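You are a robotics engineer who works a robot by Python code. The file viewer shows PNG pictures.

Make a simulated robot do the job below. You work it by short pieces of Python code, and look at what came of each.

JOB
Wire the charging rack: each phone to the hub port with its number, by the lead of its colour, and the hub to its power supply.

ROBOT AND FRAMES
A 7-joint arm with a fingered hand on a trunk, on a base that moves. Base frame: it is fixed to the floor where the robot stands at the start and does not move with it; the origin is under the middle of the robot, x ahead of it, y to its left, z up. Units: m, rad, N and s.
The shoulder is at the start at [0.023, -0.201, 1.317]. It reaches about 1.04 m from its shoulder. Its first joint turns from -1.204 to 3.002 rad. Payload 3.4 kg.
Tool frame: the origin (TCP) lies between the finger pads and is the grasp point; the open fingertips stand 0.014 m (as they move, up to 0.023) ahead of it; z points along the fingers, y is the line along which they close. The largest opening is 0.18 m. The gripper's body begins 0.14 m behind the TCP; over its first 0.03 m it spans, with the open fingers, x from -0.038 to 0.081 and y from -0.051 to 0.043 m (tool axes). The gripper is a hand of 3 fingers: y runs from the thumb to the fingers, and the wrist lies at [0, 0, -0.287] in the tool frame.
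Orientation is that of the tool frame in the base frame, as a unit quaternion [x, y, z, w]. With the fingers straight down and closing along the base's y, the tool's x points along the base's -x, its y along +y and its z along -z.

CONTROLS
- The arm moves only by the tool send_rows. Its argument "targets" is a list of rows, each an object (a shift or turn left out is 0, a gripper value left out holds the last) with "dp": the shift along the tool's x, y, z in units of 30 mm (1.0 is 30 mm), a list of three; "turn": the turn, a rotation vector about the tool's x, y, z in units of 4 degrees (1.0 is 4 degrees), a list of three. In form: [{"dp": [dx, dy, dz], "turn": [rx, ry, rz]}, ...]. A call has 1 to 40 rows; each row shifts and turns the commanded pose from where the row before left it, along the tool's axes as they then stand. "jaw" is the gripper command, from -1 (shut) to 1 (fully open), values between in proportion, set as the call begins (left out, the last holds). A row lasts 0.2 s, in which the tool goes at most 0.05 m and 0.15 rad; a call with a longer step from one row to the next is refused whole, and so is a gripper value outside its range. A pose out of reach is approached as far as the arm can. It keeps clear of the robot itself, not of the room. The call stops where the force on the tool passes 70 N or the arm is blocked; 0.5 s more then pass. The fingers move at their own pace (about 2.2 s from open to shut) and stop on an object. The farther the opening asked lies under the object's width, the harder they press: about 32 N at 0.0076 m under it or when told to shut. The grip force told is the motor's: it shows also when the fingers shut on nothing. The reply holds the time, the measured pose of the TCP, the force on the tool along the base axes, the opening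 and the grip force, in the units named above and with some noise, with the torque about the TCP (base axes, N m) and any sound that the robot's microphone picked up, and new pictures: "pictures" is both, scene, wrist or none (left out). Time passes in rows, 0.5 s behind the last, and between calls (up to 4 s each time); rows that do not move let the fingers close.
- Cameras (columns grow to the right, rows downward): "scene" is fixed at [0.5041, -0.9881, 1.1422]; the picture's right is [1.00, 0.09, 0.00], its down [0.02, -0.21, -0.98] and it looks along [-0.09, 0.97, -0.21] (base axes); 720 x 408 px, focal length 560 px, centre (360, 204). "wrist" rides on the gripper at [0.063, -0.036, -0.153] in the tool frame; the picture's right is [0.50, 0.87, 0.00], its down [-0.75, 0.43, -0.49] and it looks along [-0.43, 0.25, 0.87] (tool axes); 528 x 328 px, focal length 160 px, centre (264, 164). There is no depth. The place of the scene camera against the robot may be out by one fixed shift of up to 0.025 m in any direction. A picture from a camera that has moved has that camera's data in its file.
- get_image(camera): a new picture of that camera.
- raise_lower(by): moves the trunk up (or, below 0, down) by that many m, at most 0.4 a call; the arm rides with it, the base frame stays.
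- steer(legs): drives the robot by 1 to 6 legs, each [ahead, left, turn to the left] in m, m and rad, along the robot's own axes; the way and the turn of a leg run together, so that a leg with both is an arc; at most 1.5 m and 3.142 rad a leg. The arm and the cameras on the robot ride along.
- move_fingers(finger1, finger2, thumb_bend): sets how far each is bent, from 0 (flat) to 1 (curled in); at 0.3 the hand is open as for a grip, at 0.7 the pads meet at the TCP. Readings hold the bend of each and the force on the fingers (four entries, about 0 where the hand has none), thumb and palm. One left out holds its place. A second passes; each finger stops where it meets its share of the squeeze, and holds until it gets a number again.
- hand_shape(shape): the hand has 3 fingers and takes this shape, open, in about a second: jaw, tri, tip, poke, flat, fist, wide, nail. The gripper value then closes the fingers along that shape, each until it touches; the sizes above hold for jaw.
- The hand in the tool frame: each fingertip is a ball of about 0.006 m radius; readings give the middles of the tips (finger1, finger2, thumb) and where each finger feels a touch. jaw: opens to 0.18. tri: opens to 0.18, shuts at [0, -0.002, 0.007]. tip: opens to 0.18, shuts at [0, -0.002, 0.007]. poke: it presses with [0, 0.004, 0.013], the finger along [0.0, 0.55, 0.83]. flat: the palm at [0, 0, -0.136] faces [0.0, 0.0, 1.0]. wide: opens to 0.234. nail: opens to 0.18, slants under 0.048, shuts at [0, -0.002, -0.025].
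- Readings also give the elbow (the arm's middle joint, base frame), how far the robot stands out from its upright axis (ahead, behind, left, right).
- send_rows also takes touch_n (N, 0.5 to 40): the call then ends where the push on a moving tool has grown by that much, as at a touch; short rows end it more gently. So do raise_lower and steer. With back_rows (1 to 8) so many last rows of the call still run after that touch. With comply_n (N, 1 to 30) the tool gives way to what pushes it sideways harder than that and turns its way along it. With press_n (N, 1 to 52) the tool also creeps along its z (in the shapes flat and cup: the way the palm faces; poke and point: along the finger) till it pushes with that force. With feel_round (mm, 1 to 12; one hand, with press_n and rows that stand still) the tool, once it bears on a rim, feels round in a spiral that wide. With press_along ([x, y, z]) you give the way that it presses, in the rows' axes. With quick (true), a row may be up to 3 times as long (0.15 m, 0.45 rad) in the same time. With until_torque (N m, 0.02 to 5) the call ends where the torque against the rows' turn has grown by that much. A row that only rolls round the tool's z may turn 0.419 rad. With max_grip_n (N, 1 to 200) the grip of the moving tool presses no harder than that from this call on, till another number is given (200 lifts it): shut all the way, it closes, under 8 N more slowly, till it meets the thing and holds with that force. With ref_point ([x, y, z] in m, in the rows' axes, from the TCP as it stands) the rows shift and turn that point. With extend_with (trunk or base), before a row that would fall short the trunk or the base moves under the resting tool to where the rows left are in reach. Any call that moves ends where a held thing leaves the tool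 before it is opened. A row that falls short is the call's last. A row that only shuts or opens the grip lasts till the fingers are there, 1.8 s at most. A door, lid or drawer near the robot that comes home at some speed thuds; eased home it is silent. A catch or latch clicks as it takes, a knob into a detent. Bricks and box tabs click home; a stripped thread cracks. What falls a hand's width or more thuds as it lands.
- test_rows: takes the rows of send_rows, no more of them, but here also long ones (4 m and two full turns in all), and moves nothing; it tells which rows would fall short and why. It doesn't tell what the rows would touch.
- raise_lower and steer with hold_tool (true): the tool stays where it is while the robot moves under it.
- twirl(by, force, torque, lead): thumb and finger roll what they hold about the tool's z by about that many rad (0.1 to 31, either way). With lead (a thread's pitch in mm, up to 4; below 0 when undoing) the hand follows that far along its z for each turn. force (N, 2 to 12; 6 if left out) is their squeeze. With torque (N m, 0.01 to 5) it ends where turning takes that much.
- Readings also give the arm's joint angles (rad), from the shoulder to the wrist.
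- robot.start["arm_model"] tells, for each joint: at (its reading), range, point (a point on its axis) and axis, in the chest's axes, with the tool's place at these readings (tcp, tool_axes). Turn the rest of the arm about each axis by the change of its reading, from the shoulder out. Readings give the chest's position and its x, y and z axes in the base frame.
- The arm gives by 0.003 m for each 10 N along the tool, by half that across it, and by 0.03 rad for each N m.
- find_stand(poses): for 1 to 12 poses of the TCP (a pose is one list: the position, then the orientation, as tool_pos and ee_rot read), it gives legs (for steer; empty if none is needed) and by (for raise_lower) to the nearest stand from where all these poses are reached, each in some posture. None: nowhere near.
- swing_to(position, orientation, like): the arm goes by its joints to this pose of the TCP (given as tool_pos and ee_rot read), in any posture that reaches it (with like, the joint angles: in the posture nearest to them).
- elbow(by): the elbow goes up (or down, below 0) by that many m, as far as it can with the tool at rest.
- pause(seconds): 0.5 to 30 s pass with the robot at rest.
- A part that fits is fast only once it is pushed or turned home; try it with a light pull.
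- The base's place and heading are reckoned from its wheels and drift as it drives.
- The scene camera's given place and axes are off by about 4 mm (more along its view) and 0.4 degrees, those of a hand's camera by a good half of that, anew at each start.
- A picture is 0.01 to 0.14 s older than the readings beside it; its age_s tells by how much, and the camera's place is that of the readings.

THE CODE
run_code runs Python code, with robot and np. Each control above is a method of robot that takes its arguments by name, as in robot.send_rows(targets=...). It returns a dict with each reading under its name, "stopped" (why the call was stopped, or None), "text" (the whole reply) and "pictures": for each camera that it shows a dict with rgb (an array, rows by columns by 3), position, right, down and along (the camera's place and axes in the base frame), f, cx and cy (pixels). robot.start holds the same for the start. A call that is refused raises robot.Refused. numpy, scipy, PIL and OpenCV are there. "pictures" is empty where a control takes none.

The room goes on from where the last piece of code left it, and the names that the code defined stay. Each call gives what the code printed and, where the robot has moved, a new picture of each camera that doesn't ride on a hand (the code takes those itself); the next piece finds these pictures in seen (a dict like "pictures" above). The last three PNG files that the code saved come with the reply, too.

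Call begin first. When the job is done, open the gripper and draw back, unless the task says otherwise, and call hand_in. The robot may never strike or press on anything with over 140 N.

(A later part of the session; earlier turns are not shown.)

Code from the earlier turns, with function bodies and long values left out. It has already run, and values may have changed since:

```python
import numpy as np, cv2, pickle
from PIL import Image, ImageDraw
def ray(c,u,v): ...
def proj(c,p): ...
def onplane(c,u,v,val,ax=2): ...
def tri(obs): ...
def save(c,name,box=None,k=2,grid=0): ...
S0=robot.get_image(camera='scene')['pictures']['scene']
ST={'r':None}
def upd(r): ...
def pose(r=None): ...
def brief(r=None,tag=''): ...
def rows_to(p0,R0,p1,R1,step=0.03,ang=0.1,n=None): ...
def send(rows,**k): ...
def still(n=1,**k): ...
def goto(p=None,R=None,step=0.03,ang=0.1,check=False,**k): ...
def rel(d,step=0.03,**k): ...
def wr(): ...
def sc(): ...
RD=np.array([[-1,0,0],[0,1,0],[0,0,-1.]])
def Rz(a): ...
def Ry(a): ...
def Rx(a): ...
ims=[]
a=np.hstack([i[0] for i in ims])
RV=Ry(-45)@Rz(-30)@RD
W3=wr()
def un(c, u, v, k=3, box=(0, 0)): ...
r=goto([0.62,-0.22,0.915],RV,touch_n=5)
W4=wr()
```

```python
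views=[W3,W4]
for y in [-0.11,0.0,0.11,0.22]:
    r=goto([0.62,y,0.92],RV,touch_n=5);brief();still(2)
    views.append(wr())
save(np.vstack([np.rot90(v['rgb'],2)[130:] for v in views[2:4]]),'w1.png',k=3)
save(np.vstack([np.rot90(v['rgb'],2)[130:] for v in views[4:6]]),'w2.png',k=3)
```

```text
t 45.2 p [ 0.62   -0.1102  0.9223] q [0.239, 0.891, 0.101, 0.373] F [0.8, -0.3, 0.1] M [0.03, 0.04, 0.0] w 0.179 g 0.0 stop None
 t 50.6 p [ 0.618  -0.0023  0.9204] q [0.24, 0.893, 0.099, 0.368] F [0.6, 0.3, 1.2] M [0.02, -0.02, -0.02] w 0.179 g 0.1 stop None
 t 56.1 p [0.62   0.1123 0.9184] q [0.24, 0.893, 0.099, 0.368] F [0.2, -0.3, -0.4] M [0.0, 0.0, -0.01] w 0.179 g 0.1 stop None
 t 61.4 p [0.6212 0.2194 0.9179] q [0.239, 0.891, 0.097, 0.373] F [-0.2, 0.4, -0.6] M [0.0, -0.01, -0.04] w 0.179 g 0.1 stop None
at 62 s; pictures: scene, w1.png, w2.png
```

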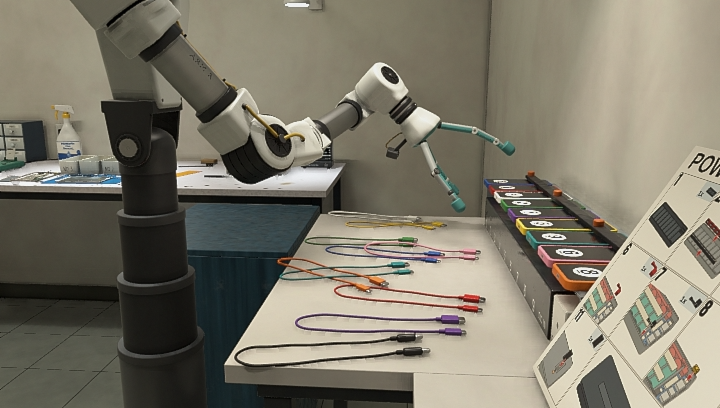

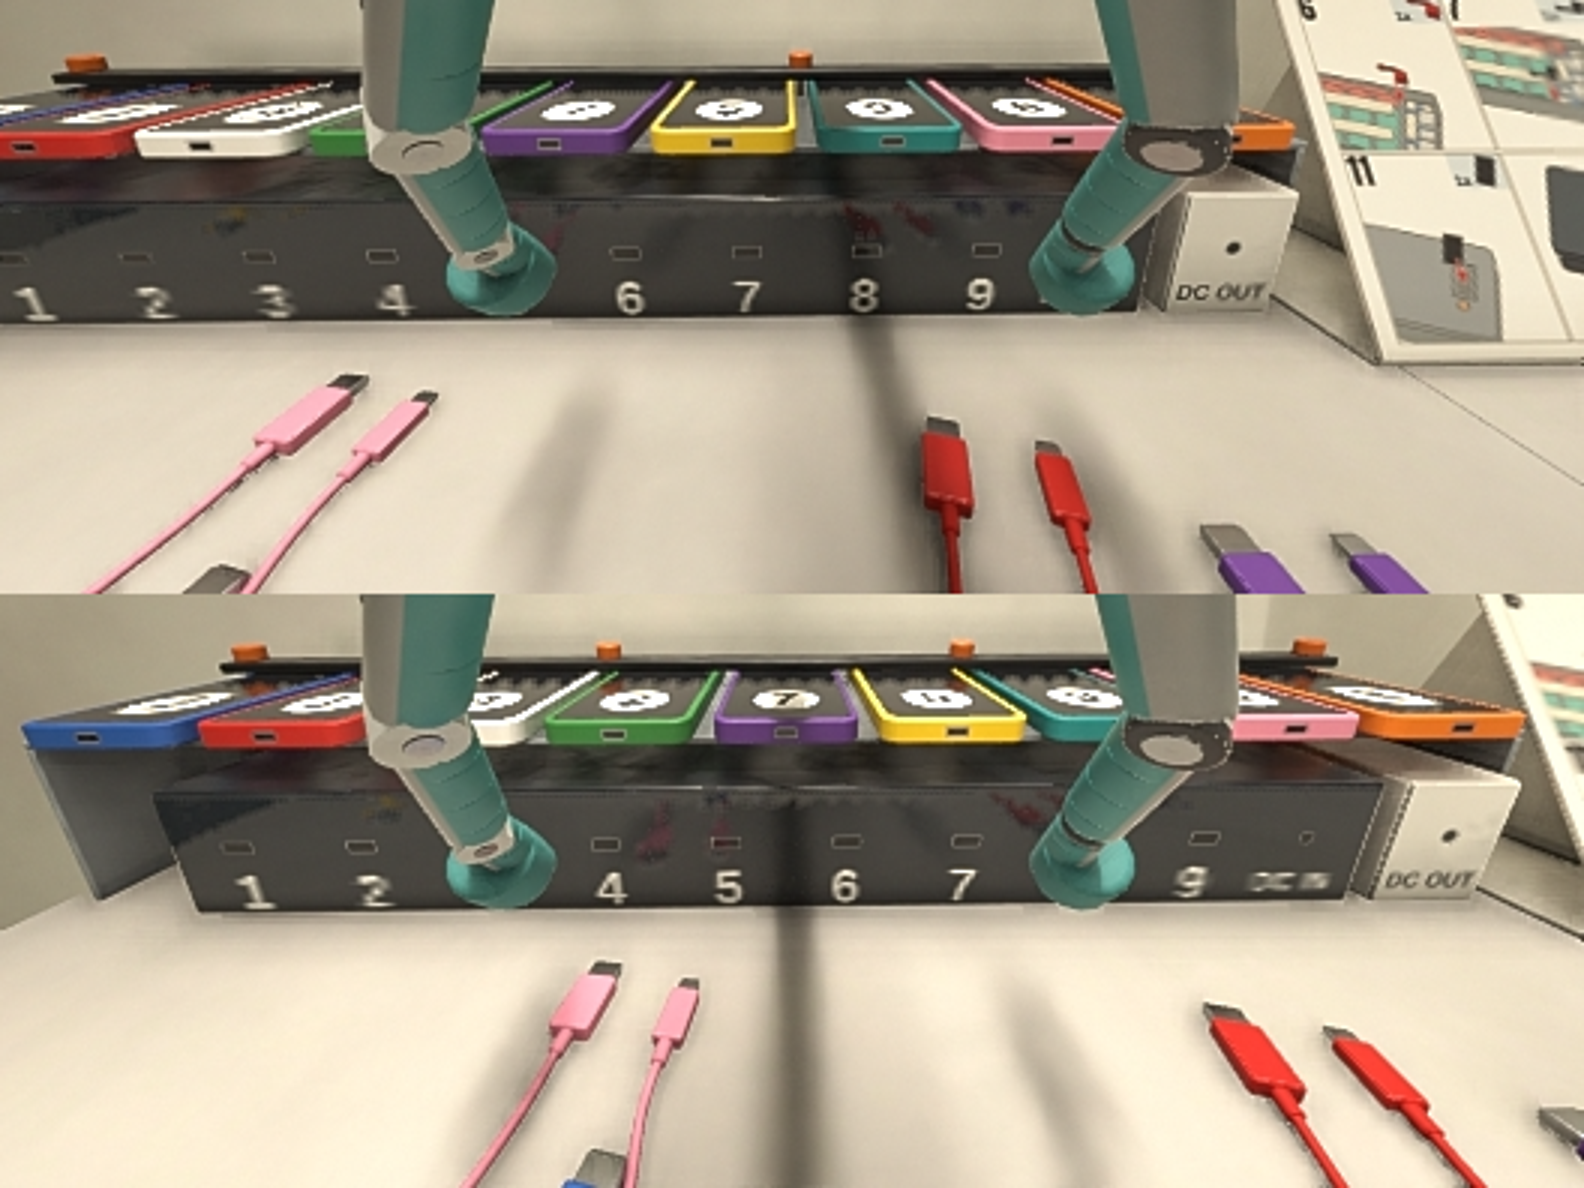

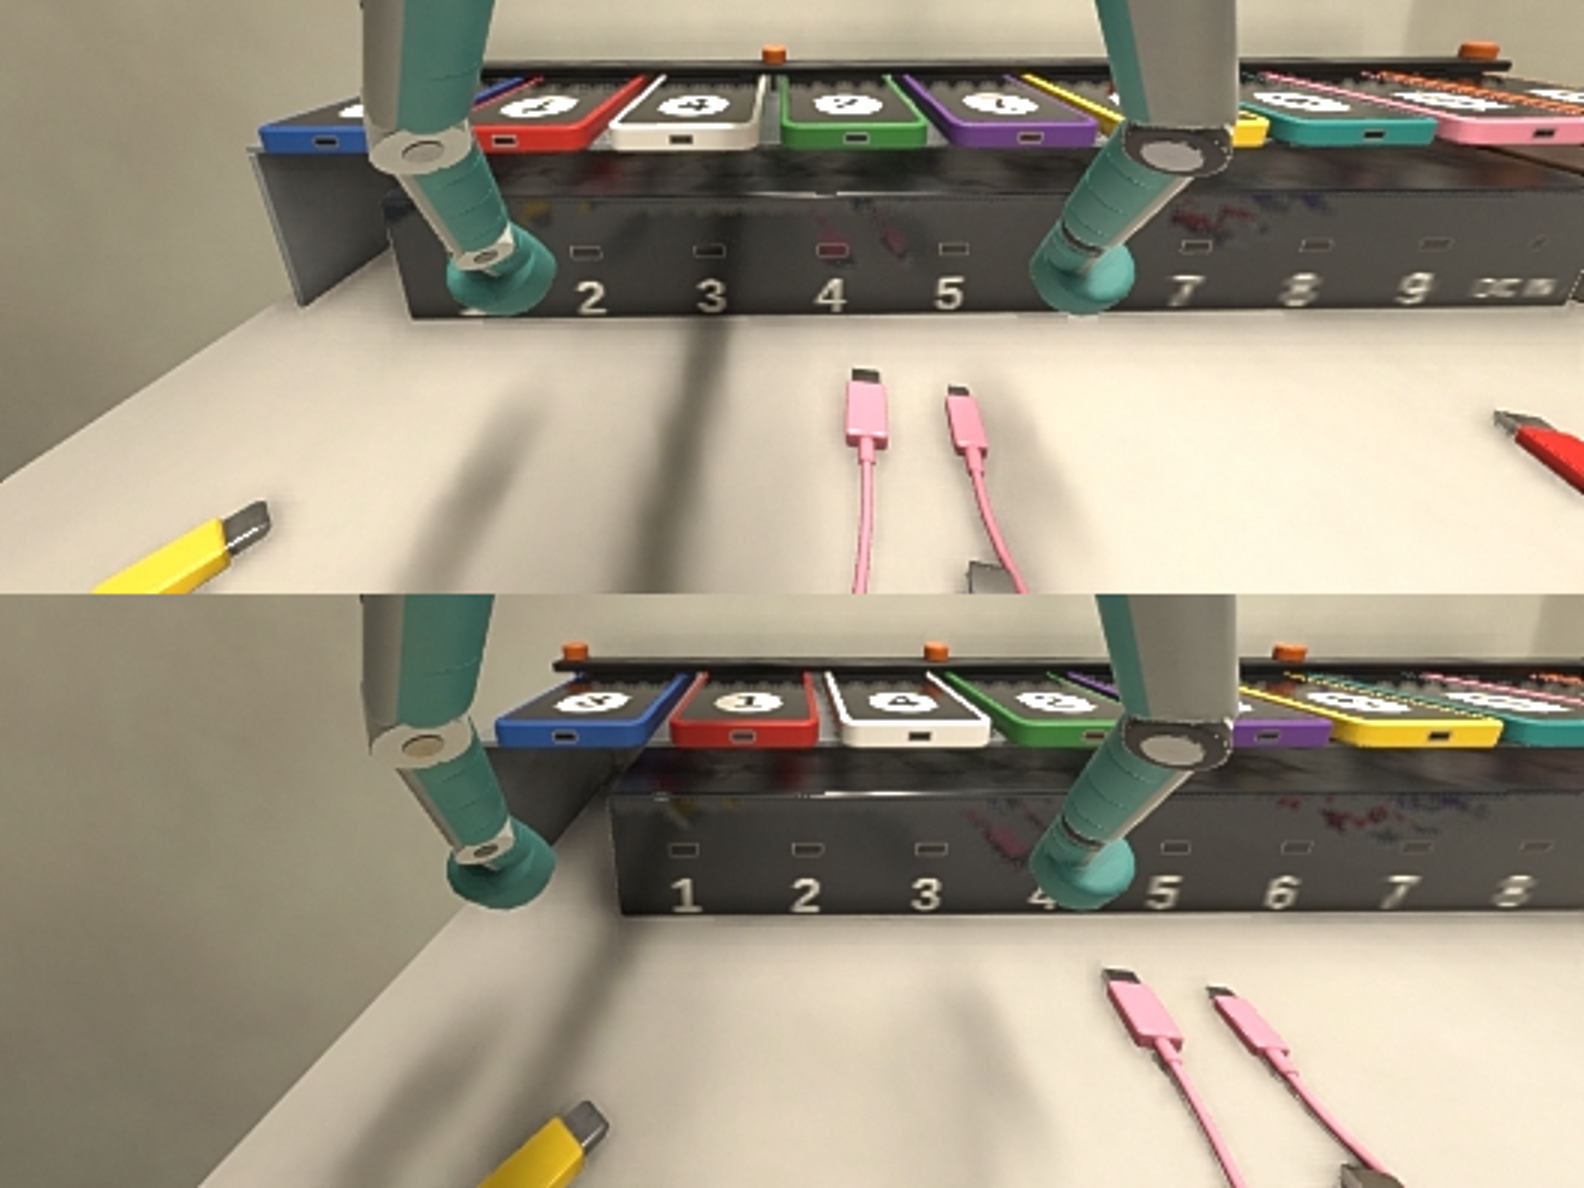

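```python
O={0:dict(p1=(12,581),p2=(108,580),p3=(205,579),p4=(300,578),p7=(587,577),p8=(681,576),p9=(774,576),dcin=(855,575),dcout=(968,575),red=(24,492),white=(156,491),green=(291,491),yellow=(560,490),teal=(692,490),pink=(822,489),orange=(954,488)),
1:dict(p3=(34,636),p4=(159,634),p5=(281,634),p6=(404,633),p8=(648,631),p9=(768,630),dcin=(872,630),dcout=(1018,629),green=(135,524),purple=(312,523),yellow=(485,522),teal=(658,521),pink=(831,520),orange=(1001,519)),
2:dict(p2=(135,258),p3=(259,257),p4=(382,256),p6=(626,253),p7=(747,252),p8=(867,250),p9=(987,249),dcout=(1234,247),red=(25,147),white=(201,146),purple=(549,144),yellow=(721,143),teal=(892,141),pink=(1062,140),hubR=(1138,311)),
3:dict(p1=(238,848),p2=(361,847),p4=(606,845),p5=(726,843),p6=(847,842),p7=(966,841),p9=(1205,837),dcin=(1306,837),dcout=(1451,835),blue=(88,738),red=(264,736),green=(614,734),purple=(786,733),yellow=(957,732),pink=(1296,729),orange=(1463,728),hubL=(198,912),hubR=(1344,899)),
4:dict(p2=(586,251),p3=(709,250),p4=(832,249),p5=(954,248),p7=(1196,246),p8=(1316,245),p9=(1435,244),blue=(326,141),red=(503,140),white=(680,139),green=(856,138),purple=(1030,137),teal=(1374,134),pink=(1544,133),hubL=(412,320)),
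5:dict(p1=(683,849),p2=(808,849),p3=(931,849),p5=(1175,847),p6=(1296,847),p7=(1417,846),p8=(1536,846),blue=(565,736),red=(742,736),white=(919,736),green=(1095,736),purple=(1267,736),yellow=(1438,736),hubL=(622,915))}
off={0:0,1:0,2:390,3:390-594,4:390,5:390-594}
OBS={}
for i,d in O.items():
    for k,(u,v) in d.items(): OBS.setdefault(k,[]).append((views[i],*un(None,u,v+off[i])))
P0={}
for k in ['p%d'%i for i in range(1,10)]+['dcin','dcout','blue','red','white','green','purple','yellow','teal','pink','orange','hubL','hubR']:
    p,e=tri(OBS[k]);P0[k]=p;print(k,p,np.array(e).ravel())
for v in views: print(v['position'],v['along'],v['right'],v['f'])
```

```text
p1 [0.6658 0.2714 0.8404] [-0.6 -0.1  0.8  0.4 -0.1 -0.3]
p2 [0.6664 0.2109 0.8405] [-1.  -0.3  0.5  0.7  0.3  0.3  0.4 -0.5 -0.4 -0.3]
p3 [0.6674 0.1512 0.8403] [-0.8 -0.4  0.2  0.4  0.4  0.6  0.3 -0.4 -0.3 -0.2]
p4 [0.6674 0.0905 0.8409] [-0.9 -0.5  0.9  0.   0.4  0.5  0.1  0.4 -0.1 -0.4]
p5 [0.6692 0.0311 0.8405] [-0.1  0.4 -0.2  0.2  0.4 -0.2 -0.4 -0.4]
p6 [ 0.6702 -0.0287  0.8402] [-0.   0.2 -0.   0.1  0.   0.2 -0.2 -0.4]
p7 [ 0.6702 -0.0884  0.8411] [ 0.  -0.1  0.1  0.2 -0.2  0.4  0.4 -0.1 -0.5 -0.4]
p8 [ 0.6713 -0.1485  0.8411] [-0.2 -0.1  0.5  0.4 -0.4 -0.1  0.6  0.  -0.5 -0.2]
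p9 [ 0.6715 -0.2081  0.8414] [-0.2  0.1  0.5  0.2 -0.4 -0.2  0.1 -0.1  0.2  0. ]
dcin [ 0.6725 -0.26    0.841 ] [-0.2 -0.2  0.4  0.3 -0.1  0. ]
dcout [ 0.6731 -0.3326  0.8414] [-0.2  0.1  0.7  0.4 -1.  -0.4  0.6 -0.1]
blue [0.6666 0.3221 0.8977] [-0.1  0.5  0.1 -0.2 -0.  -0.3]
red [0.6673 0.242  0.8979] [-0.4 -0.3  0.4  0.8 -0.   0.1  0.1 -0.2 -0.1 -0.3]
white [0.6674 0.1615 0.8984] [-0.8 -0.4  0.9  0.7  0.3 -0.1 -0.2 -0.2]
green [0.668  0.0812 0.8985] [-0.6 -0.2  0.5  0.5  0.2  0.2  0.2 -0.2 -0.3 -0.3]
purple [0.6696 0.0012 0.8981] [ 0.3  0.3 -0.3  0.4 -0.2  0.1  0.4 -0.3 -0.3 -0.5]
yellow [ 0.6706 -0.0782  0.8982] [ 0.1 -0.2  0.1  0.2 -0.3  0.3  0.1  0.2 -0.1 -0.4]
teal [ 0.671  -0.1582  0.8987] [ 0.2  0.1  0.3  0.2 -0.8  0.   0.6 -0.4]
pink [ 0.6719 -0.2377  0.899 ] [-0.2  0.   0.8  0.2 -1.  -0.   0.1  0.1  0.8 -0.3]
orange [ 0.6732 -0.3181  0.8989] [-0.1 -0.1  0.1  0.1 -0.1  0.1]
hubL [0.6678 0.3049 0.8008] [-0.4  0.   0.4  0.3 -0.1 -0.3]
hubR [ 0.6721 -0.2896  0.805 ] [-0.1 -0.2  0.1  0.2]
[ 0.3906 -0.2185  0.9762] [ 0.9636  0.002  -0.2671] [-0.0018  1.      0.0009] 159.9
[ 0.4609 -0.2201  0.9722] [ 0.963   0.0018 -0.2697] [-0.0021  1.     -0.0005] 159.9
[ 0.4611 -0.1104  0.9753] [ 0.9651  0.0029 -0.2617] [-0.0029  1.      0.    ] 159.9
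[ 0.4595 -0.0005  0.9756] [ 0.963   0.0003 -0.2694] [0.     1.     0.0012] 159.9
[0.4617 0.111  0.9742] [ 0.9634  0.0002 -0.2682] [0.0001 1.     0.0011] 159.9
[0.4623 0.2206 0.9736] [ 0.9653 -0.0006 -0.2611] [-0.0007  1.     -0.0051] 159.9
at 62 s; pictures: none, as the robot has not moved
```

```python
def op(i,u,v,z): return onplane(views[i],*un(None,u,v+off[i]),z)
for nm,pts,z in [('A metal tip',[(852,369),(879,369)],0.806),('A body front',[(847,381),(885,381)],0.808),('A body rear',[(847,437),(889,437)],0.808),('C tip',[(948,386),(968,386)],0.805),('C front',[(946,396),(972,396)],0.8065),('C rear',[(958,448),(989,446)],0.8065)]:
    print(nm,[op(4,u,v,z) for u,v in pts])
r=goto([0.58,0.22,1.0],RV);
RT=Rz(-30)@RD
tops=[]
for y in [0.2,0.0,-0.2]:
    r=goto([0.52,y,0.97],Ry(15)@RT if False else RT);still(1);brief()
    tops.append(wr())
for i,t in enumerate(tops): save(np.rot90(t['rgb'],2).copy(),'w%d.png'%i,k=3)
```

```text
A metal tip [array([0.6308, 0.0843, 0.806 ]), array([0.6308, 0.0726, 0.806 ])]
A body front [array([0.6226, 0.0874, 0.808 ]), array([0.6226, 0.0716, 0.808 ])]
A body rear [array([0.598 , 0.0903, 0.808 ]), array([0.598 , 0.0749, 0.808 ])]
C tip [array([0.623, 0.045, 0.805]), array([0.623 , 0.0367, 0.805 ])]
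C front [array([0.6167, 0.048 , 0.8065]), array([0.6167, 0.0374, 0.8065])]
C rear [array([0.595 , 0.0505, 0.8065]), array([0.5957, 0.039 , 0.8065])]
 t 65.5 p [0.5193 0.1992 0.9696] q [0.258, 0.966, 0.001, -0.001] F [-0.3, 0.5, -1.3] M [-0.01, 0.0, 0.01] w 0.179 g 0.0 stop None
 t 68.0 p [ 0.5199 -0.0014  0.9694] q [0.258, 0.966, 0.001, -0.001] F [-0.9, 0.6, -0.1] M [-0.03, 0.01, 0.02] w 0.179 g 0.0 stop None
 t 70.2 p [ 0.5186 -0.2005  0.9714] q [0.262, 0.965, -0.002, 0.002] F [-0.9, 0.4, -0.3] M [0.02, 0.01, -0.03] w 0.179 g 0.1 stop None
at 70 s; pictures: scene, w0.png, w1.png, w2.png
```

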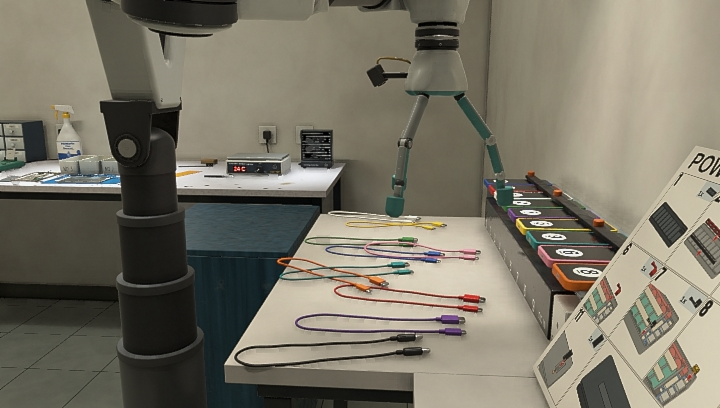

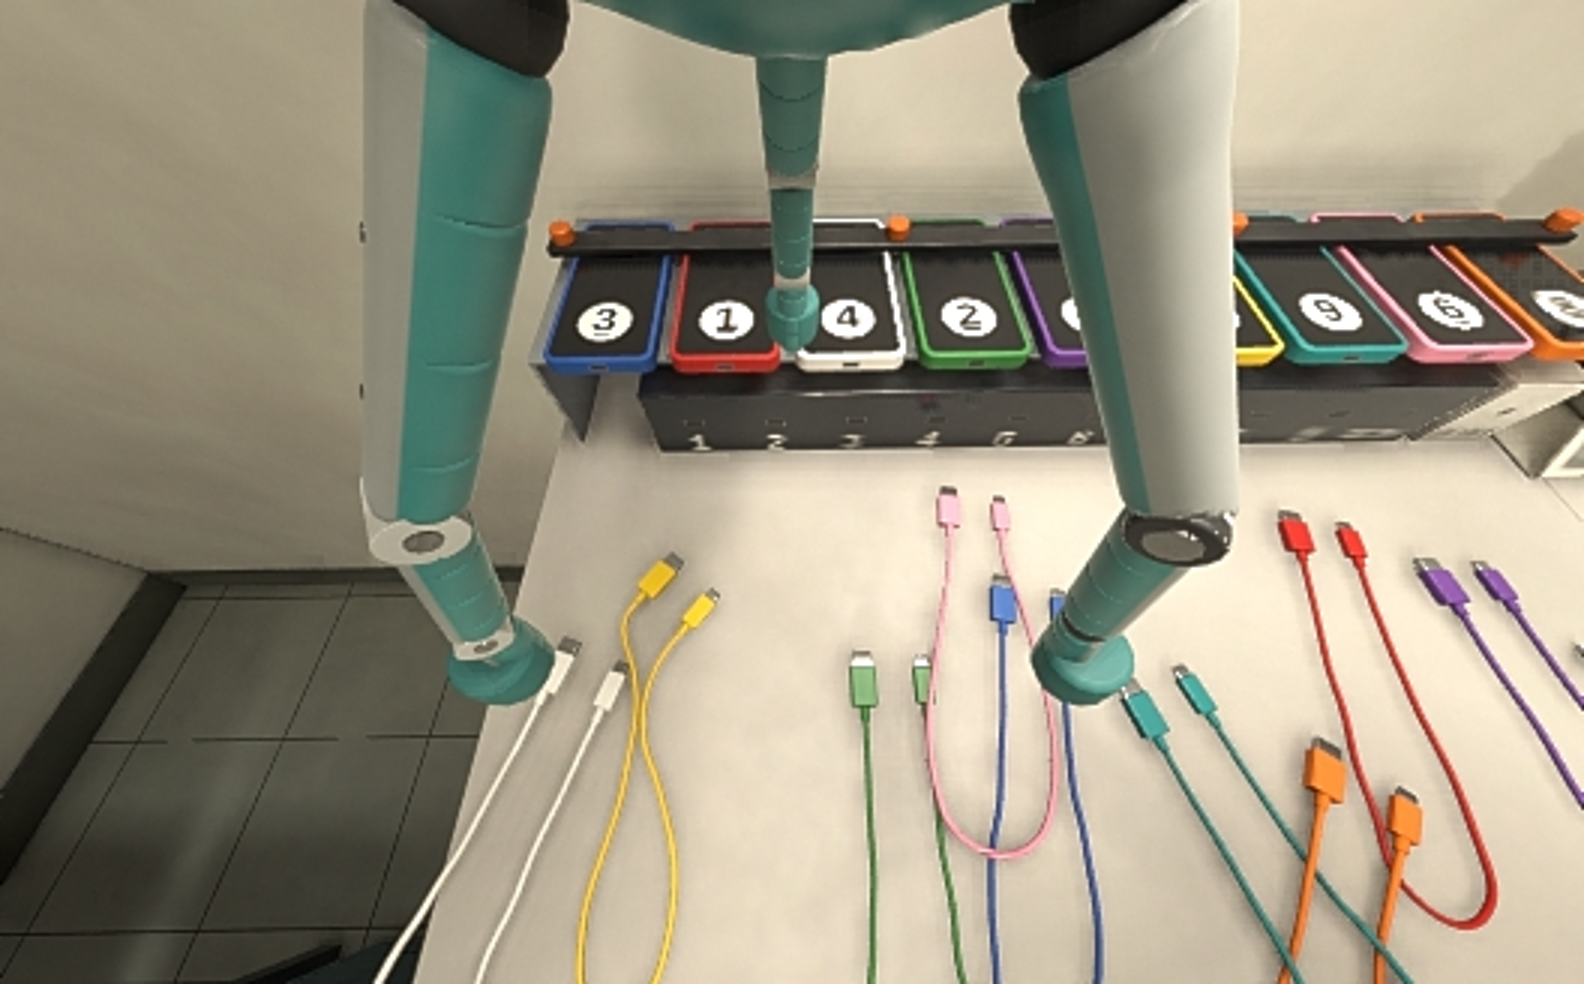

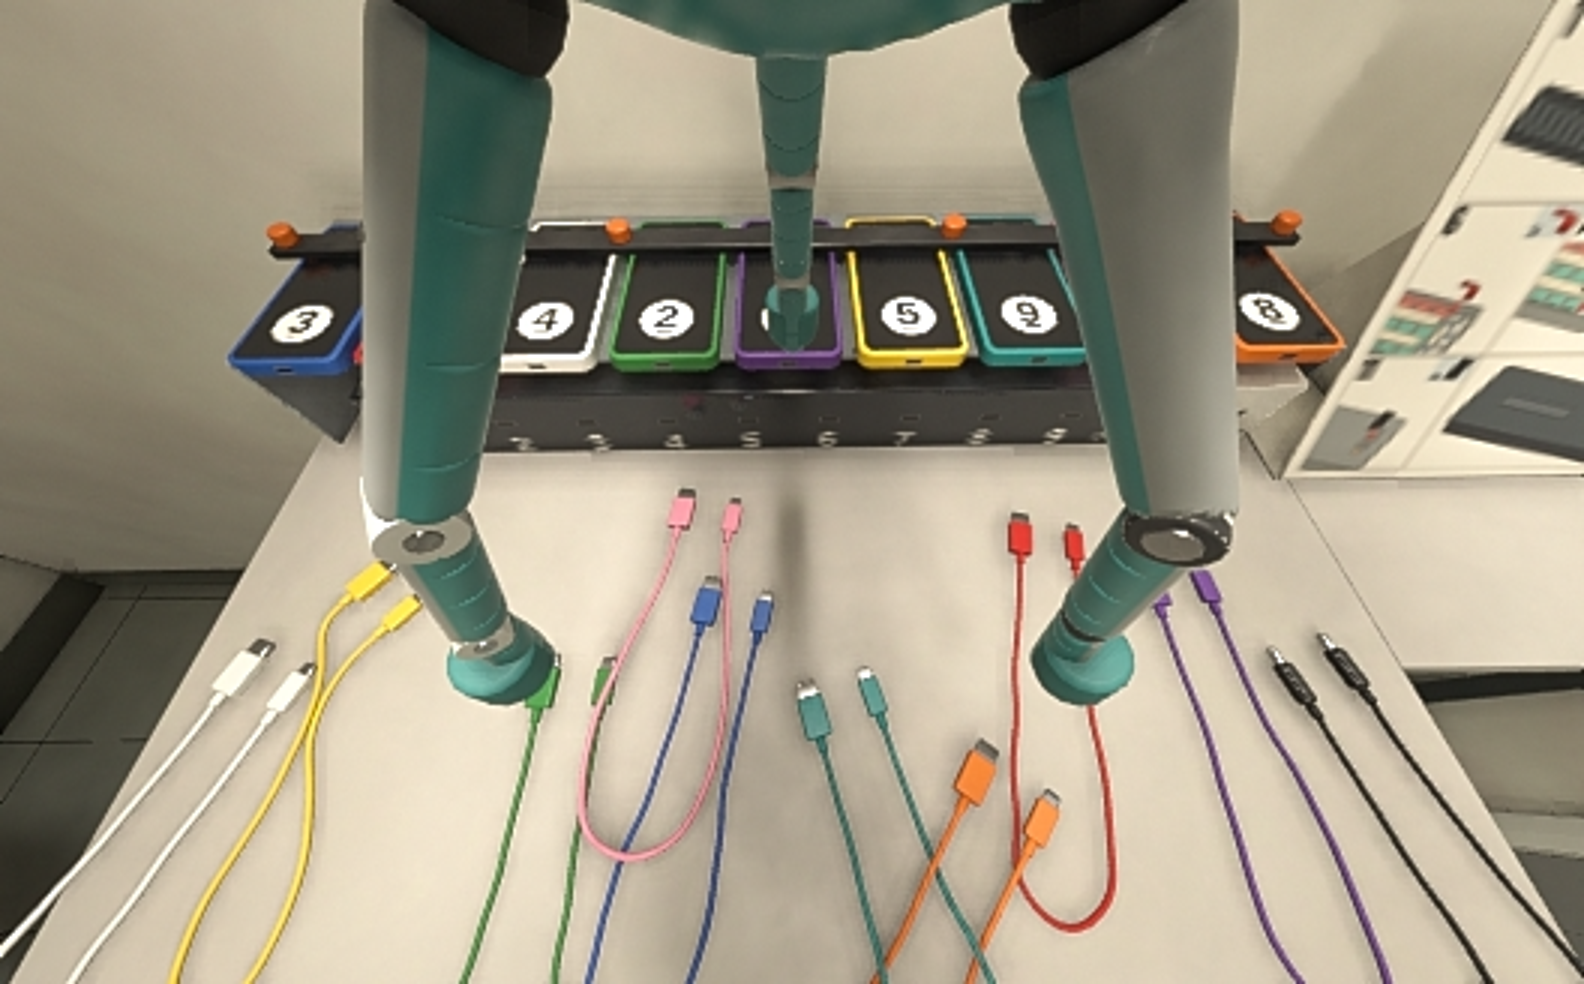

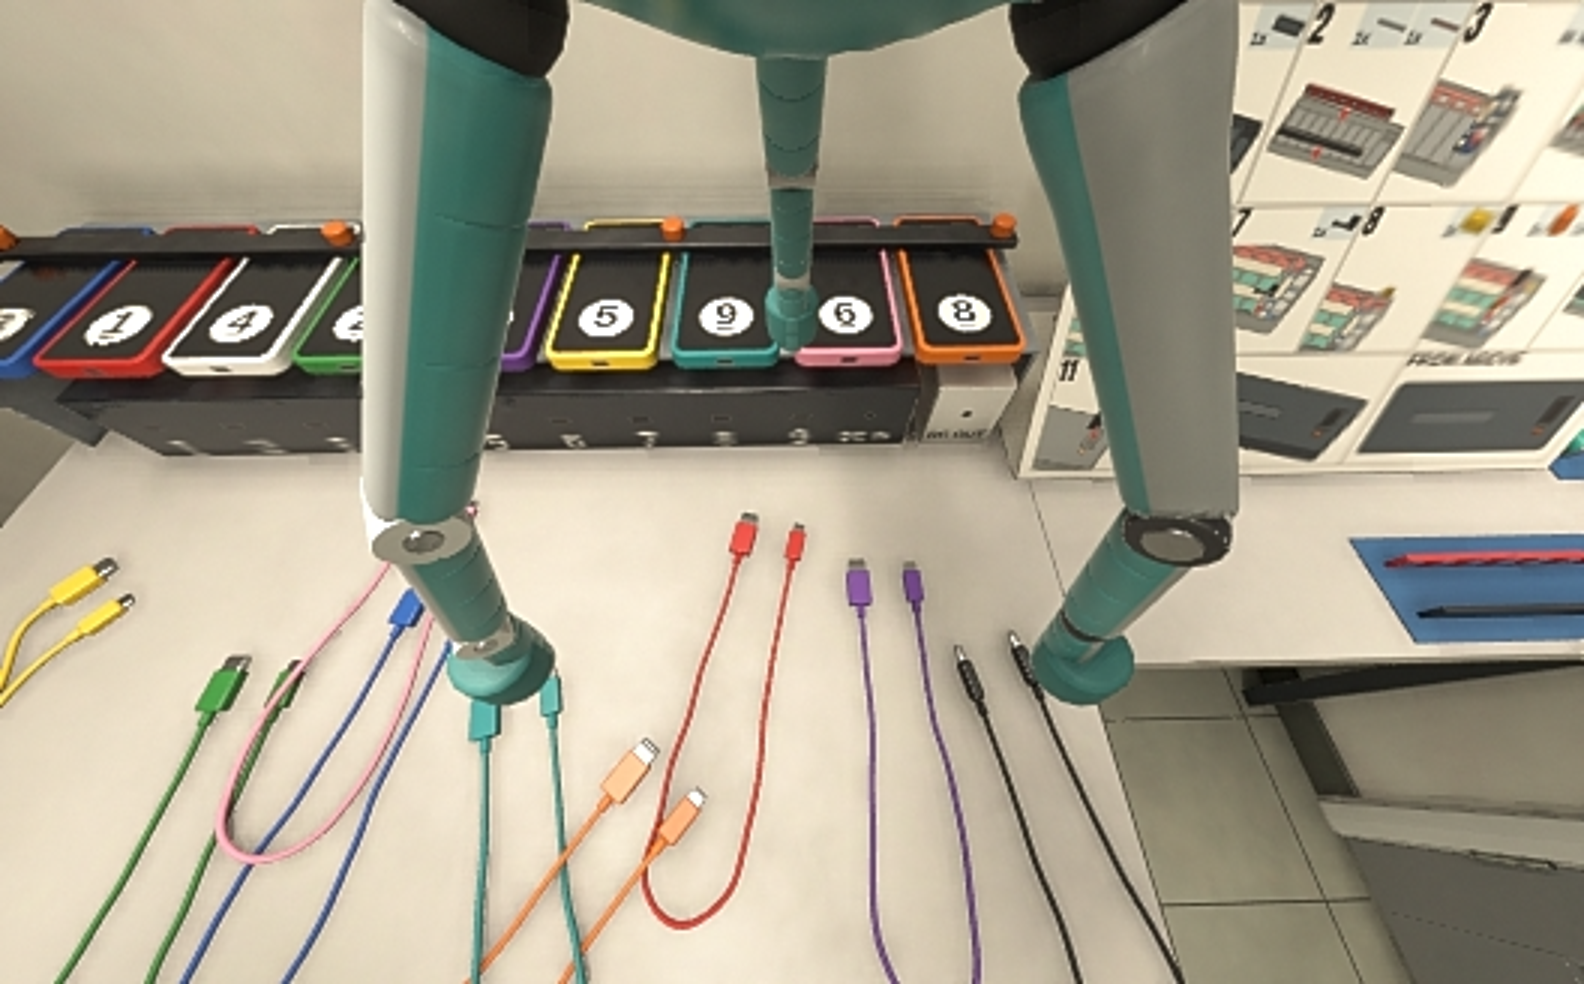

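```python
r=goto([0.48,-0.40,1.0],Rz(90)@RD,check=True);brief();print(r['joint angles'])
ims=[]
for f,t in [(0.66,0.3),(0.66,0.66),(0.6,0.8),(0.6,0.9),(0.6,1.0),(0.68,1.0),(0.68,0.0)]:
    r=upd(robot.move_fingers(finger1=f,finger2=f,thumb_bend=t)); r=upd(robot.pause(seconds=1))
    print(f,t,r['bend'],r['fingertips'],r['finger forces'])
    ims.append(sc()['rgb'][30:250,290:520].copy())
save(np.vstack([np.hstack(ims[:4]),np.hstack(ims[4:]+[ims[0]*0])]),'a.png',k=2)
print(r['text'])
```

```text
every row is in reach
fingertips at the last pose, as now bent (base frame): [[0.432, -0.482, 0.993], [0.432, -0.315, 0.993], [0.577, -0.399, 0.993]]
 t 75.1 p [ 0.4804 -0.3989  0.9991] q [0.708, -0.706, -0.002, -0.005] F [0.2, 0.0, 0.7] M [0.04, 0.03, 0.02] w 0.179 g 0.0 stop None
[1.222, 1.302, -1.236, 2.066, 1.482, -1.599, -2.398]
0.66 0.3 [0.66, 0.66, 0.3] [[0.0133, 0.0084, 0.007], [-0.0138, 0.0079, 0.0081], [0.0002, -0.0971, 0.0068]] [0.1, 0.0, 0.1, 0.0, 0.0, 0.0]
0.66 0.66 [0.66, 0.66, 0.66] [[0.0133, 0.0084, 0.007], [-0.0138, 0.0079, 0.0081], [0.0001, -0.015, 0.0074]] [0.0, 0.0, 0.0, 0.0, 0.1, 0.0]
0.6 0.8 [0.6, 0.6, 0.8] [[0.0252, 0.0139, 0.0075], [-0.0242, 0.0135, 0.0088], [-0.0006, 0.0171, -0.0042]] [0.1, 0.0, 0.0, 0.0, 0.0, 0.0]
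0.6 0.9 [0.6, 0.6, 0.9] [[0.0252, 0.0139, 0.0075], [-0.0242, 0.0135, 0.0088], [0.0006, 0.0366, -0.0191]] [0.0, 0.1, 0.0, 0.0, 0.1, 0.0]
0.6 1.0 [0.6, 0.6, 1.0] [[0.0252, 0.0139, 0.0075], [-0.0242, 0.0135, 0.0088], [0.0, 0.0535, -0.0375]] [0.1, 0.1, 0.0, 0.1, 0.0, 0.0]
0.68 1.0 [0.68, 0.68, 1.0] [[0.009, 0.0061, 0.0068], [-0.0105, 0.0065, 0.0081], [0.0, 0.0535, -0.0375]] [0.0, 0.0, 0.1, 0.0, 0.0, 0.1]
0.68 0.0 [0.68, 0.68, 0.06] [[0.0105, 0.006, 0.0079], [-0.0105, 0.0065, 0.0081], [-0.0009, -0.1326, -0.0106]] [0.0, 0.0, 0.0, 0.1, 0.0, 0.0]
t: 89.6
tool_pos: [0.4804, -0.399, 0.9991]
ee_rot: [0.708, -0.706, -0.001, -0.005]
force: [0.0, 0.3, -0.3]
mean force: [0.14, -0.13, 0.1]
moment: [-0.01, -0.01, -0.01]
grip_width: 0.1241
grasp_force: 0.0
shape: fingers
bend: [0.68, 0.68, 0.06]
finger forces: [0.0, 0.0, 0.0, 0.1, 0.0, 0.0]
fingertips: [[0.0105, 0.006, 0.0079], [-0.0105, 0.0065, 0.0081], [-0.0009, -0.1326, -0.0106]]
joint angles: [1.222, 1.302, -1.236, 2.066, 1.48, -1.599, -2.396]
elbow: [0.1499, -0.5668, 1.2829]
trunk travel left (down, up): [-0.423, 0.119]
robot x, y, heading: [-0.0006, 0.0004, -0.004]
stands out: [0.621, 0.256, 0.239, 0.648]
chest position: [0.0062, -0.0082, 1.3165]
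chest axes: [[0.9999, 0.0001, -0.0111], [0.0, 1.0, 0.0057], [0.0111, -0.0057, 0.9999]]
at 90 s; pictures: scene, a.png
```

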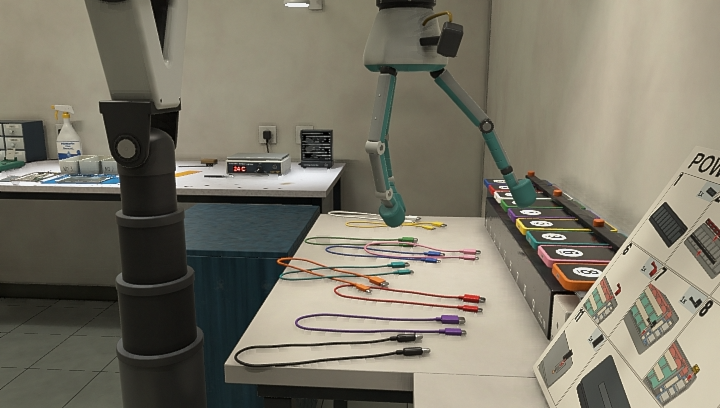

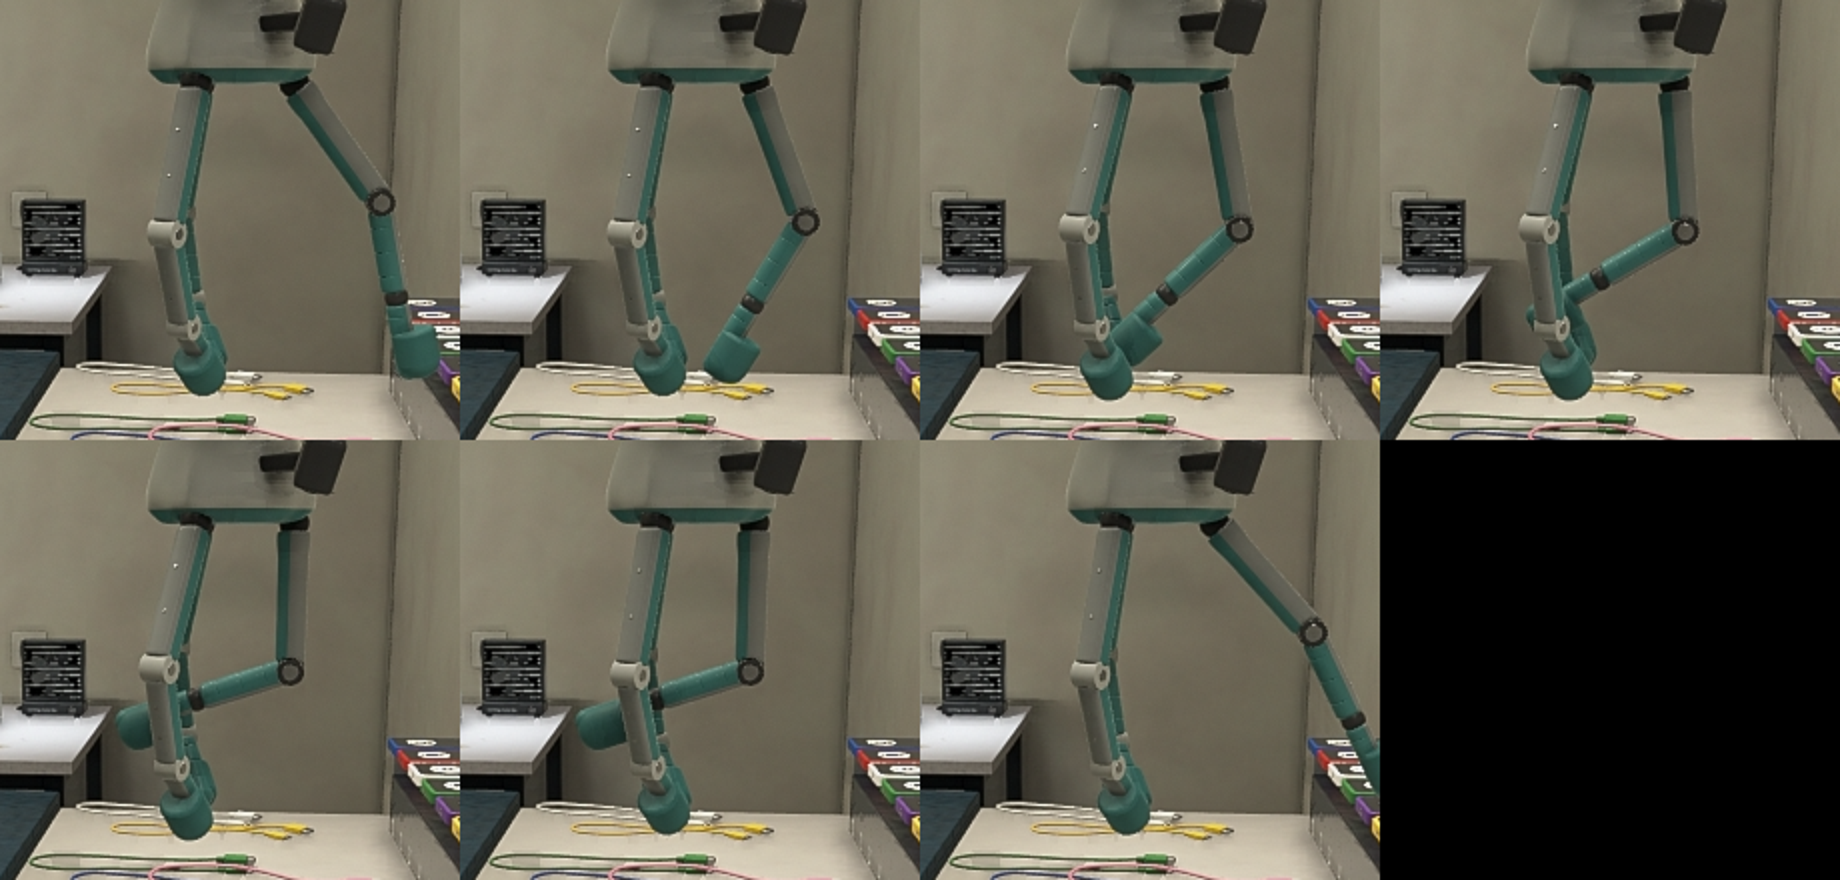

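```python
def RG(tilt,yaw=0,roll=0): return Rz(yaw)@Rx(roll)@Ry(-tilt)@Rz(90)@RD
r=upd(robot.move_fingers(finger1=0.6,finger2=0.6,thumb_bend=0.6))
r=upd(robot.move_fingers(thumb_bend=1.0))
r=upd(robot.move_fingers(finger1=0.67,finger2=0.67))
goto([0.56,-0.08,0.92],RG(0),check=True);brief()
def tips(r=None):
    r=r or ST['r'];p,R=pose(r);return (R@np.array(r['fingertips']).T).T+p
for tilt in [0,20,35,50]:
    goto([0.57,-0.08,0.845],RG(tilt));still(1)
    r=rel([0,0,-0.05],step=0.002,touch_n=2.0);brief(tag=str(tilt))
    r=upd(robot.pause(seconds=0.5));print(r['mean force'],r['finger forces'],r['fingertips'],tips()[:2], r['joint angles'])
    if tilt in(35,): save(sc(),'a%d.png'%tilt,box=(380,170,520,310),k=6)
    rel([0,0,0.03])
print(r['text'])
```

```text
every row is in reach
fingertips at the last pose, as now bent (base frame): [[0.554, -0.091, 0.911], [0.554, -0.069, 0.912], [0.507, -0.08, 0.957]]
 t 96.3 p [ 0.5593 -0.0801  0.9176] q [-0.707, 0.707, 0.001, -0.003] F [-0.3, -0.5, 0.1] M [0.0, 0.04, -0.01] w 0.0512 g 0.0 stop None
0 t 101.7 p [ 0.5702 -0.0806  0.8145] q [-0.707, 0.707, 0.001, -0.001] F [0.2, -0.8, -0.4] M [0.01, -0.04, 0.0] w 0.0509 g 0.1 stop stopped in row 18: the force on the tool changed by as much as was asked; the commanded pose now lies on the row's line, as far along as the tool got
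[0.1, 0.13, 0.98] [0.2, 0.0, 0.0, 0.0, 0.1, 0.1] [[0.011, 0.0068, 0.0071], [-0.0107, 0.0061, 0.0064], [0.0, 0.053, -0.0376]] [[ 0.5633 -0.0916  0.8073]
 [ 0.564  -0.0699  0.808 ]] [1.112, 0.504, -1.496, 1.648, 1.148, -1.454, -1.99]
20 t 108.2 p [ 0.5715 -0.0818  0.8175] q [-0.696, 0.697, -0.125, 0.122] F [0.3, 0.1, 1.4] M [0.02, 0.0, 0.0] w 0.0507 g 0.8 stop stopped in row 16: the force on the tool changed by as much as was asked; the commanded pose now lies on the row's line, as far along as the tool got
[-0.19, 0.01, 2.58] [2.1, 1.2, 0.0, 0.0, 0.0, 0.1] [[0.0118, 0.0072, 0.008], [-0.0115, 0.0068, 0.008], [0.0, 0.053, -0.0376]] [[ 0.5672 -0.0938  0.808 ]
 [ 0.5676 -0.0705  0.808 ]] [1.014, 0.623, -1.585, 1.916, 0.661, -1.351, -1.731]
35 t 114.7 p [ 0.5702 -0.0814  0.8181] q [-0.672, 0.675, -0.214, 0.215] F [1.9, -1.0, 4.5] M [-0.03, -0.04, 0.0] w 0.0505 g 2.5 stop stopped in row 17: the force on the tool changed by as much as was asked; the commanded pose now lies on the row's line, as far along as the tool got
[0.63, -1.03, 4.64] [2.4, 2.0, 0.1, 0.0, 0.1, 0.0] [[0.01, 0.0073, 0.008], [-0.0124, 0.0082, 0.0081], [0.0, 0.053, -0.0376]] [[ 0.5691 -0.0915  0.8073]
 [ 0.5685 -0.0691  0.8068]] [0.906, 0.661, -1.658, 1.981, 0.232, -1.312, -1.56]
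50 t 120.5 p [ 0.5707 -0.08    0.8253] q [-0.64, 0.643, -0.298, 0.298] F [-0.3, -0.7, 3.8] M [0.03, 0.26, 0.05] w 0.0511 g 2.1 stop stopped in row 13: the force on the tool changed by as much as was asked; the commanded pose now lies on the row's line, as far along as the tool got
[0.94, -0.6, 2.38] [0.0, 0.0, 0.0, 0.1, 0.1, 0.0] [[0.0116, 0.0053, 0.0072], [-0.0111, 0.006, 0.0074], [-0.0001, 0.0534, -0.0404]] [[ 0.5713 -0.0905  0.8129]
 [ 0.5711 -0.0678  0.8123]] [0.799, 0.667, -1.717, 1.944, -0.178, -1.3, -1.407]
t: 121.1
tool_pos: [0.5693, -0.0789, 0.8216]
ee_rot: [-0.64, 0.643, -0.298, 0.298]
force: [0.3, -0.4, 1.3]
mean force: [0.94, -0.6, 2.38]
moment: [-0.01, -0.03, 0.01]
grip_width: 0.0534
grasp_force: 0.0
shape: fingers
bend: [0.67, 0.67, 1.0]
finger forces: [0.0, 0.0, 0.0, 0.1, 0.1, 0.0]
fingertips: [[0.0116, 0.0053, 0.0072], [-0.0111, 0.006, 0.0074], [-0.0001, 0.0534, -0.0404]]
joint angles: [0.799, 0.667, -1.717, 1.944, -0.178, -1.3, -1.407]
elbow: [0.2473, -0.4141, 1.0879]
trunk travel left (down, up): [-0.423, 0.12]
robot x, y, heading: [-0.0007, 0.0004, -0.004]
stands out: [0.582, 0.256, 0.239, 0.489]
chest position: [0.0052, -0.0046, 1.3169]
chest axes: [[0.9999, 0.0001, -0.0113], [0.0, 1.0, 0.0037], [0.0113, -0.0037, 0.9999]]
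at 122 s; pictures: scene, a35.png
```

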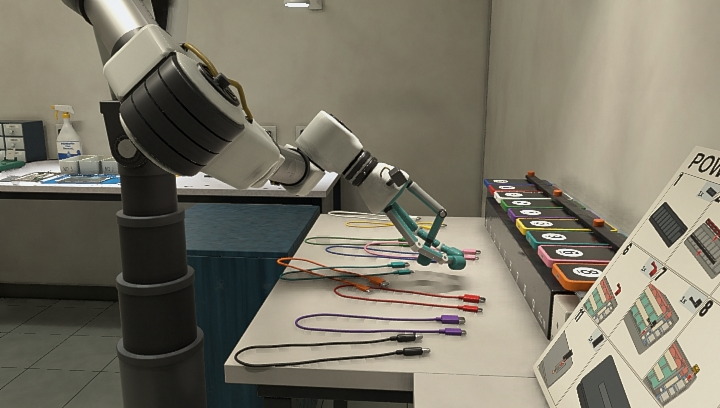

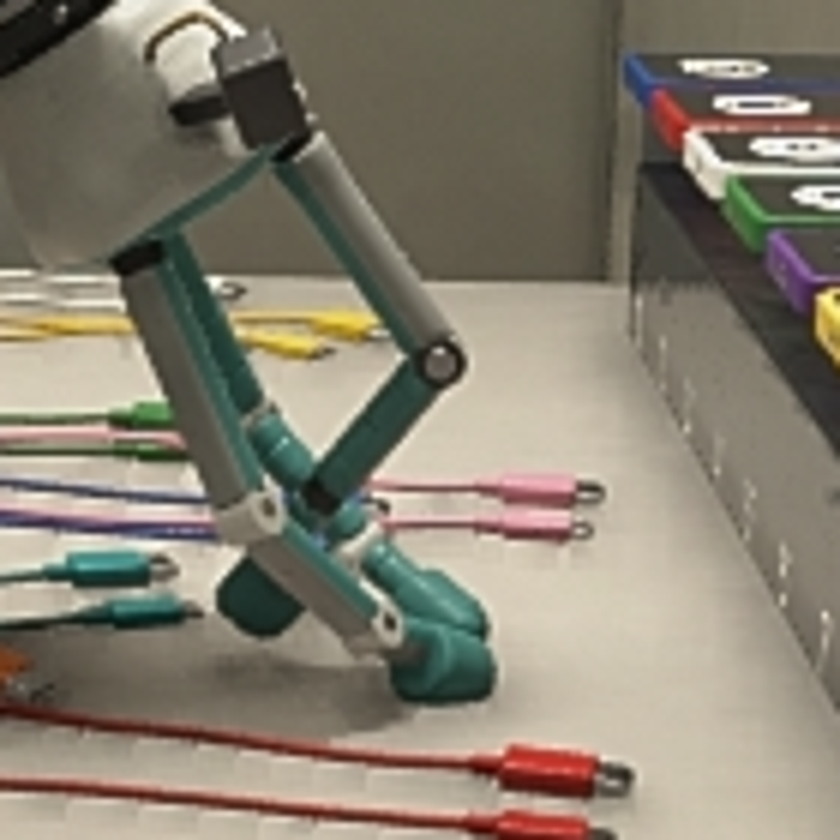

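```python
goto([0.52,-0.08,0.95],RG(20))
upd(robot.move_fingers(finger1=0.55,finger2=0.55));upd(robot.hand_shape(shape='wide'))
open('h3.py','w').write('''
def rect(c,x0,x1,y0,y1,z=0.805,res=0.001):
    # map: up = +x, left = +y
    xs=np.arange(x1,x0,-res);ys=np.arange(y1,y0,-res)
    X,Y=np.meshgrid(xs,ys,indexing='ij');P=np.stack([X,Y,np.full_like(X,z)],-1)
    uv=proj(c,P).astype(np.float32)
    dep=(P-c['position'])@c['along']
    uv[dep<0.02]=-10
    return cv2.remap(c['rgb'],uv[...,0],uv[...,1],cv2.INTER_CUBIC)
def gridmap(a,x1,y1,res,name,step=0.05,lines=False):
    im=Image.fromarray(a);d=ImageDraw.Draw(im);H,W=a.shape[:2]
    for x in np.arange(np.floor(x1/step)*step,x1-H*res,-step):
        v=(x1-x)/res;d.line([(0,v),(W if lines else 10,v)],fill=(0,0,255));d.text((12,v-5),'%.3f'%x,fill=(0,0,255))
        for y in np.arange(np.floor(y1/step)*step,y1-W*res,-step):
            u=(y1-y)/res;d.line([(u-2,v),(u+2,v)],fill=(0,0,0));d.line([(u,v-2),(u,v+2)],fill=(0,0,0))
    for y in np.arange(np.floor(y1/step)*step,y1-W*res,-step):
        u=(y1-y)/res;d.line([(u,H),(u,0 if lines else H-10)],fill=(0,0,255));d.text((u-14,H-22),'%.3f'%y,fill=(0,0,255))
    if name: im.save(name)
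    return im
''')
exec(open('h3.py').read())
tops2=[]
for y in [-0.28,-0.12,0.06,0.24]:
    r=goto([0.46,y,0.95],Ry(15)@RT);still(1);brief()
    tops2.append(wr())
def mosaic(cs,x0=0.24,x1=0.70,y0=-0.42,y1=0.42,res=0.0005):
    ys=np.arange(y1,y0,-res);cy=np.array([c['position'][1] for c in cs])
    idx=np.argmin(abs(ys[:,None]-cy[None]),1)
    rs=[rect(c,x0,x1,y0,y1,res=res) for c in cs];a=rs[0].copy()
    for i in range(len(cs)): a[:,idx==i]=rs[i][:,idx==i]
    return a
gridmap(mosaic(tops2),0.70,0.42,0.0005,'m.png')
```

```text
t 130.9 p [ 0.4614 -0.2786  0.9491] q [0.256, 0.958, -0.037, -0.123] F [-0.6, 0.0, -0.1] M [0.01, 0.03, -0.01] w 0.2337 g 0.0 stop None
 t 132.9 p [ 0.4586 -0.1214  0.9526] q [0.256, 0.958, -0.034, -0.126] F [-0.7, -0.5, 0.6] M [-0.02, -0.01, 0.0] w 0.2337 g 0.1 stop None
 t 135.3 p [0.4626 0.0592 0.9504] q [0.256, 0.958, -0.034, -0.126] F [0.4, 0.0, -0.6] M [0.02, 0.05, 0.0] w 0.2337 g 0.0 stop None
 t 138.0 p [0.4598 0.2378 0.9515] q [0.256, 0.958, -0.034, -0.126] F [-0.7, -0.2, -0.5] M [-0.01, -0.04, 0.02] w 0.2337 g 0.0 stop None
at 138 s; pictures: scene, m.png
```

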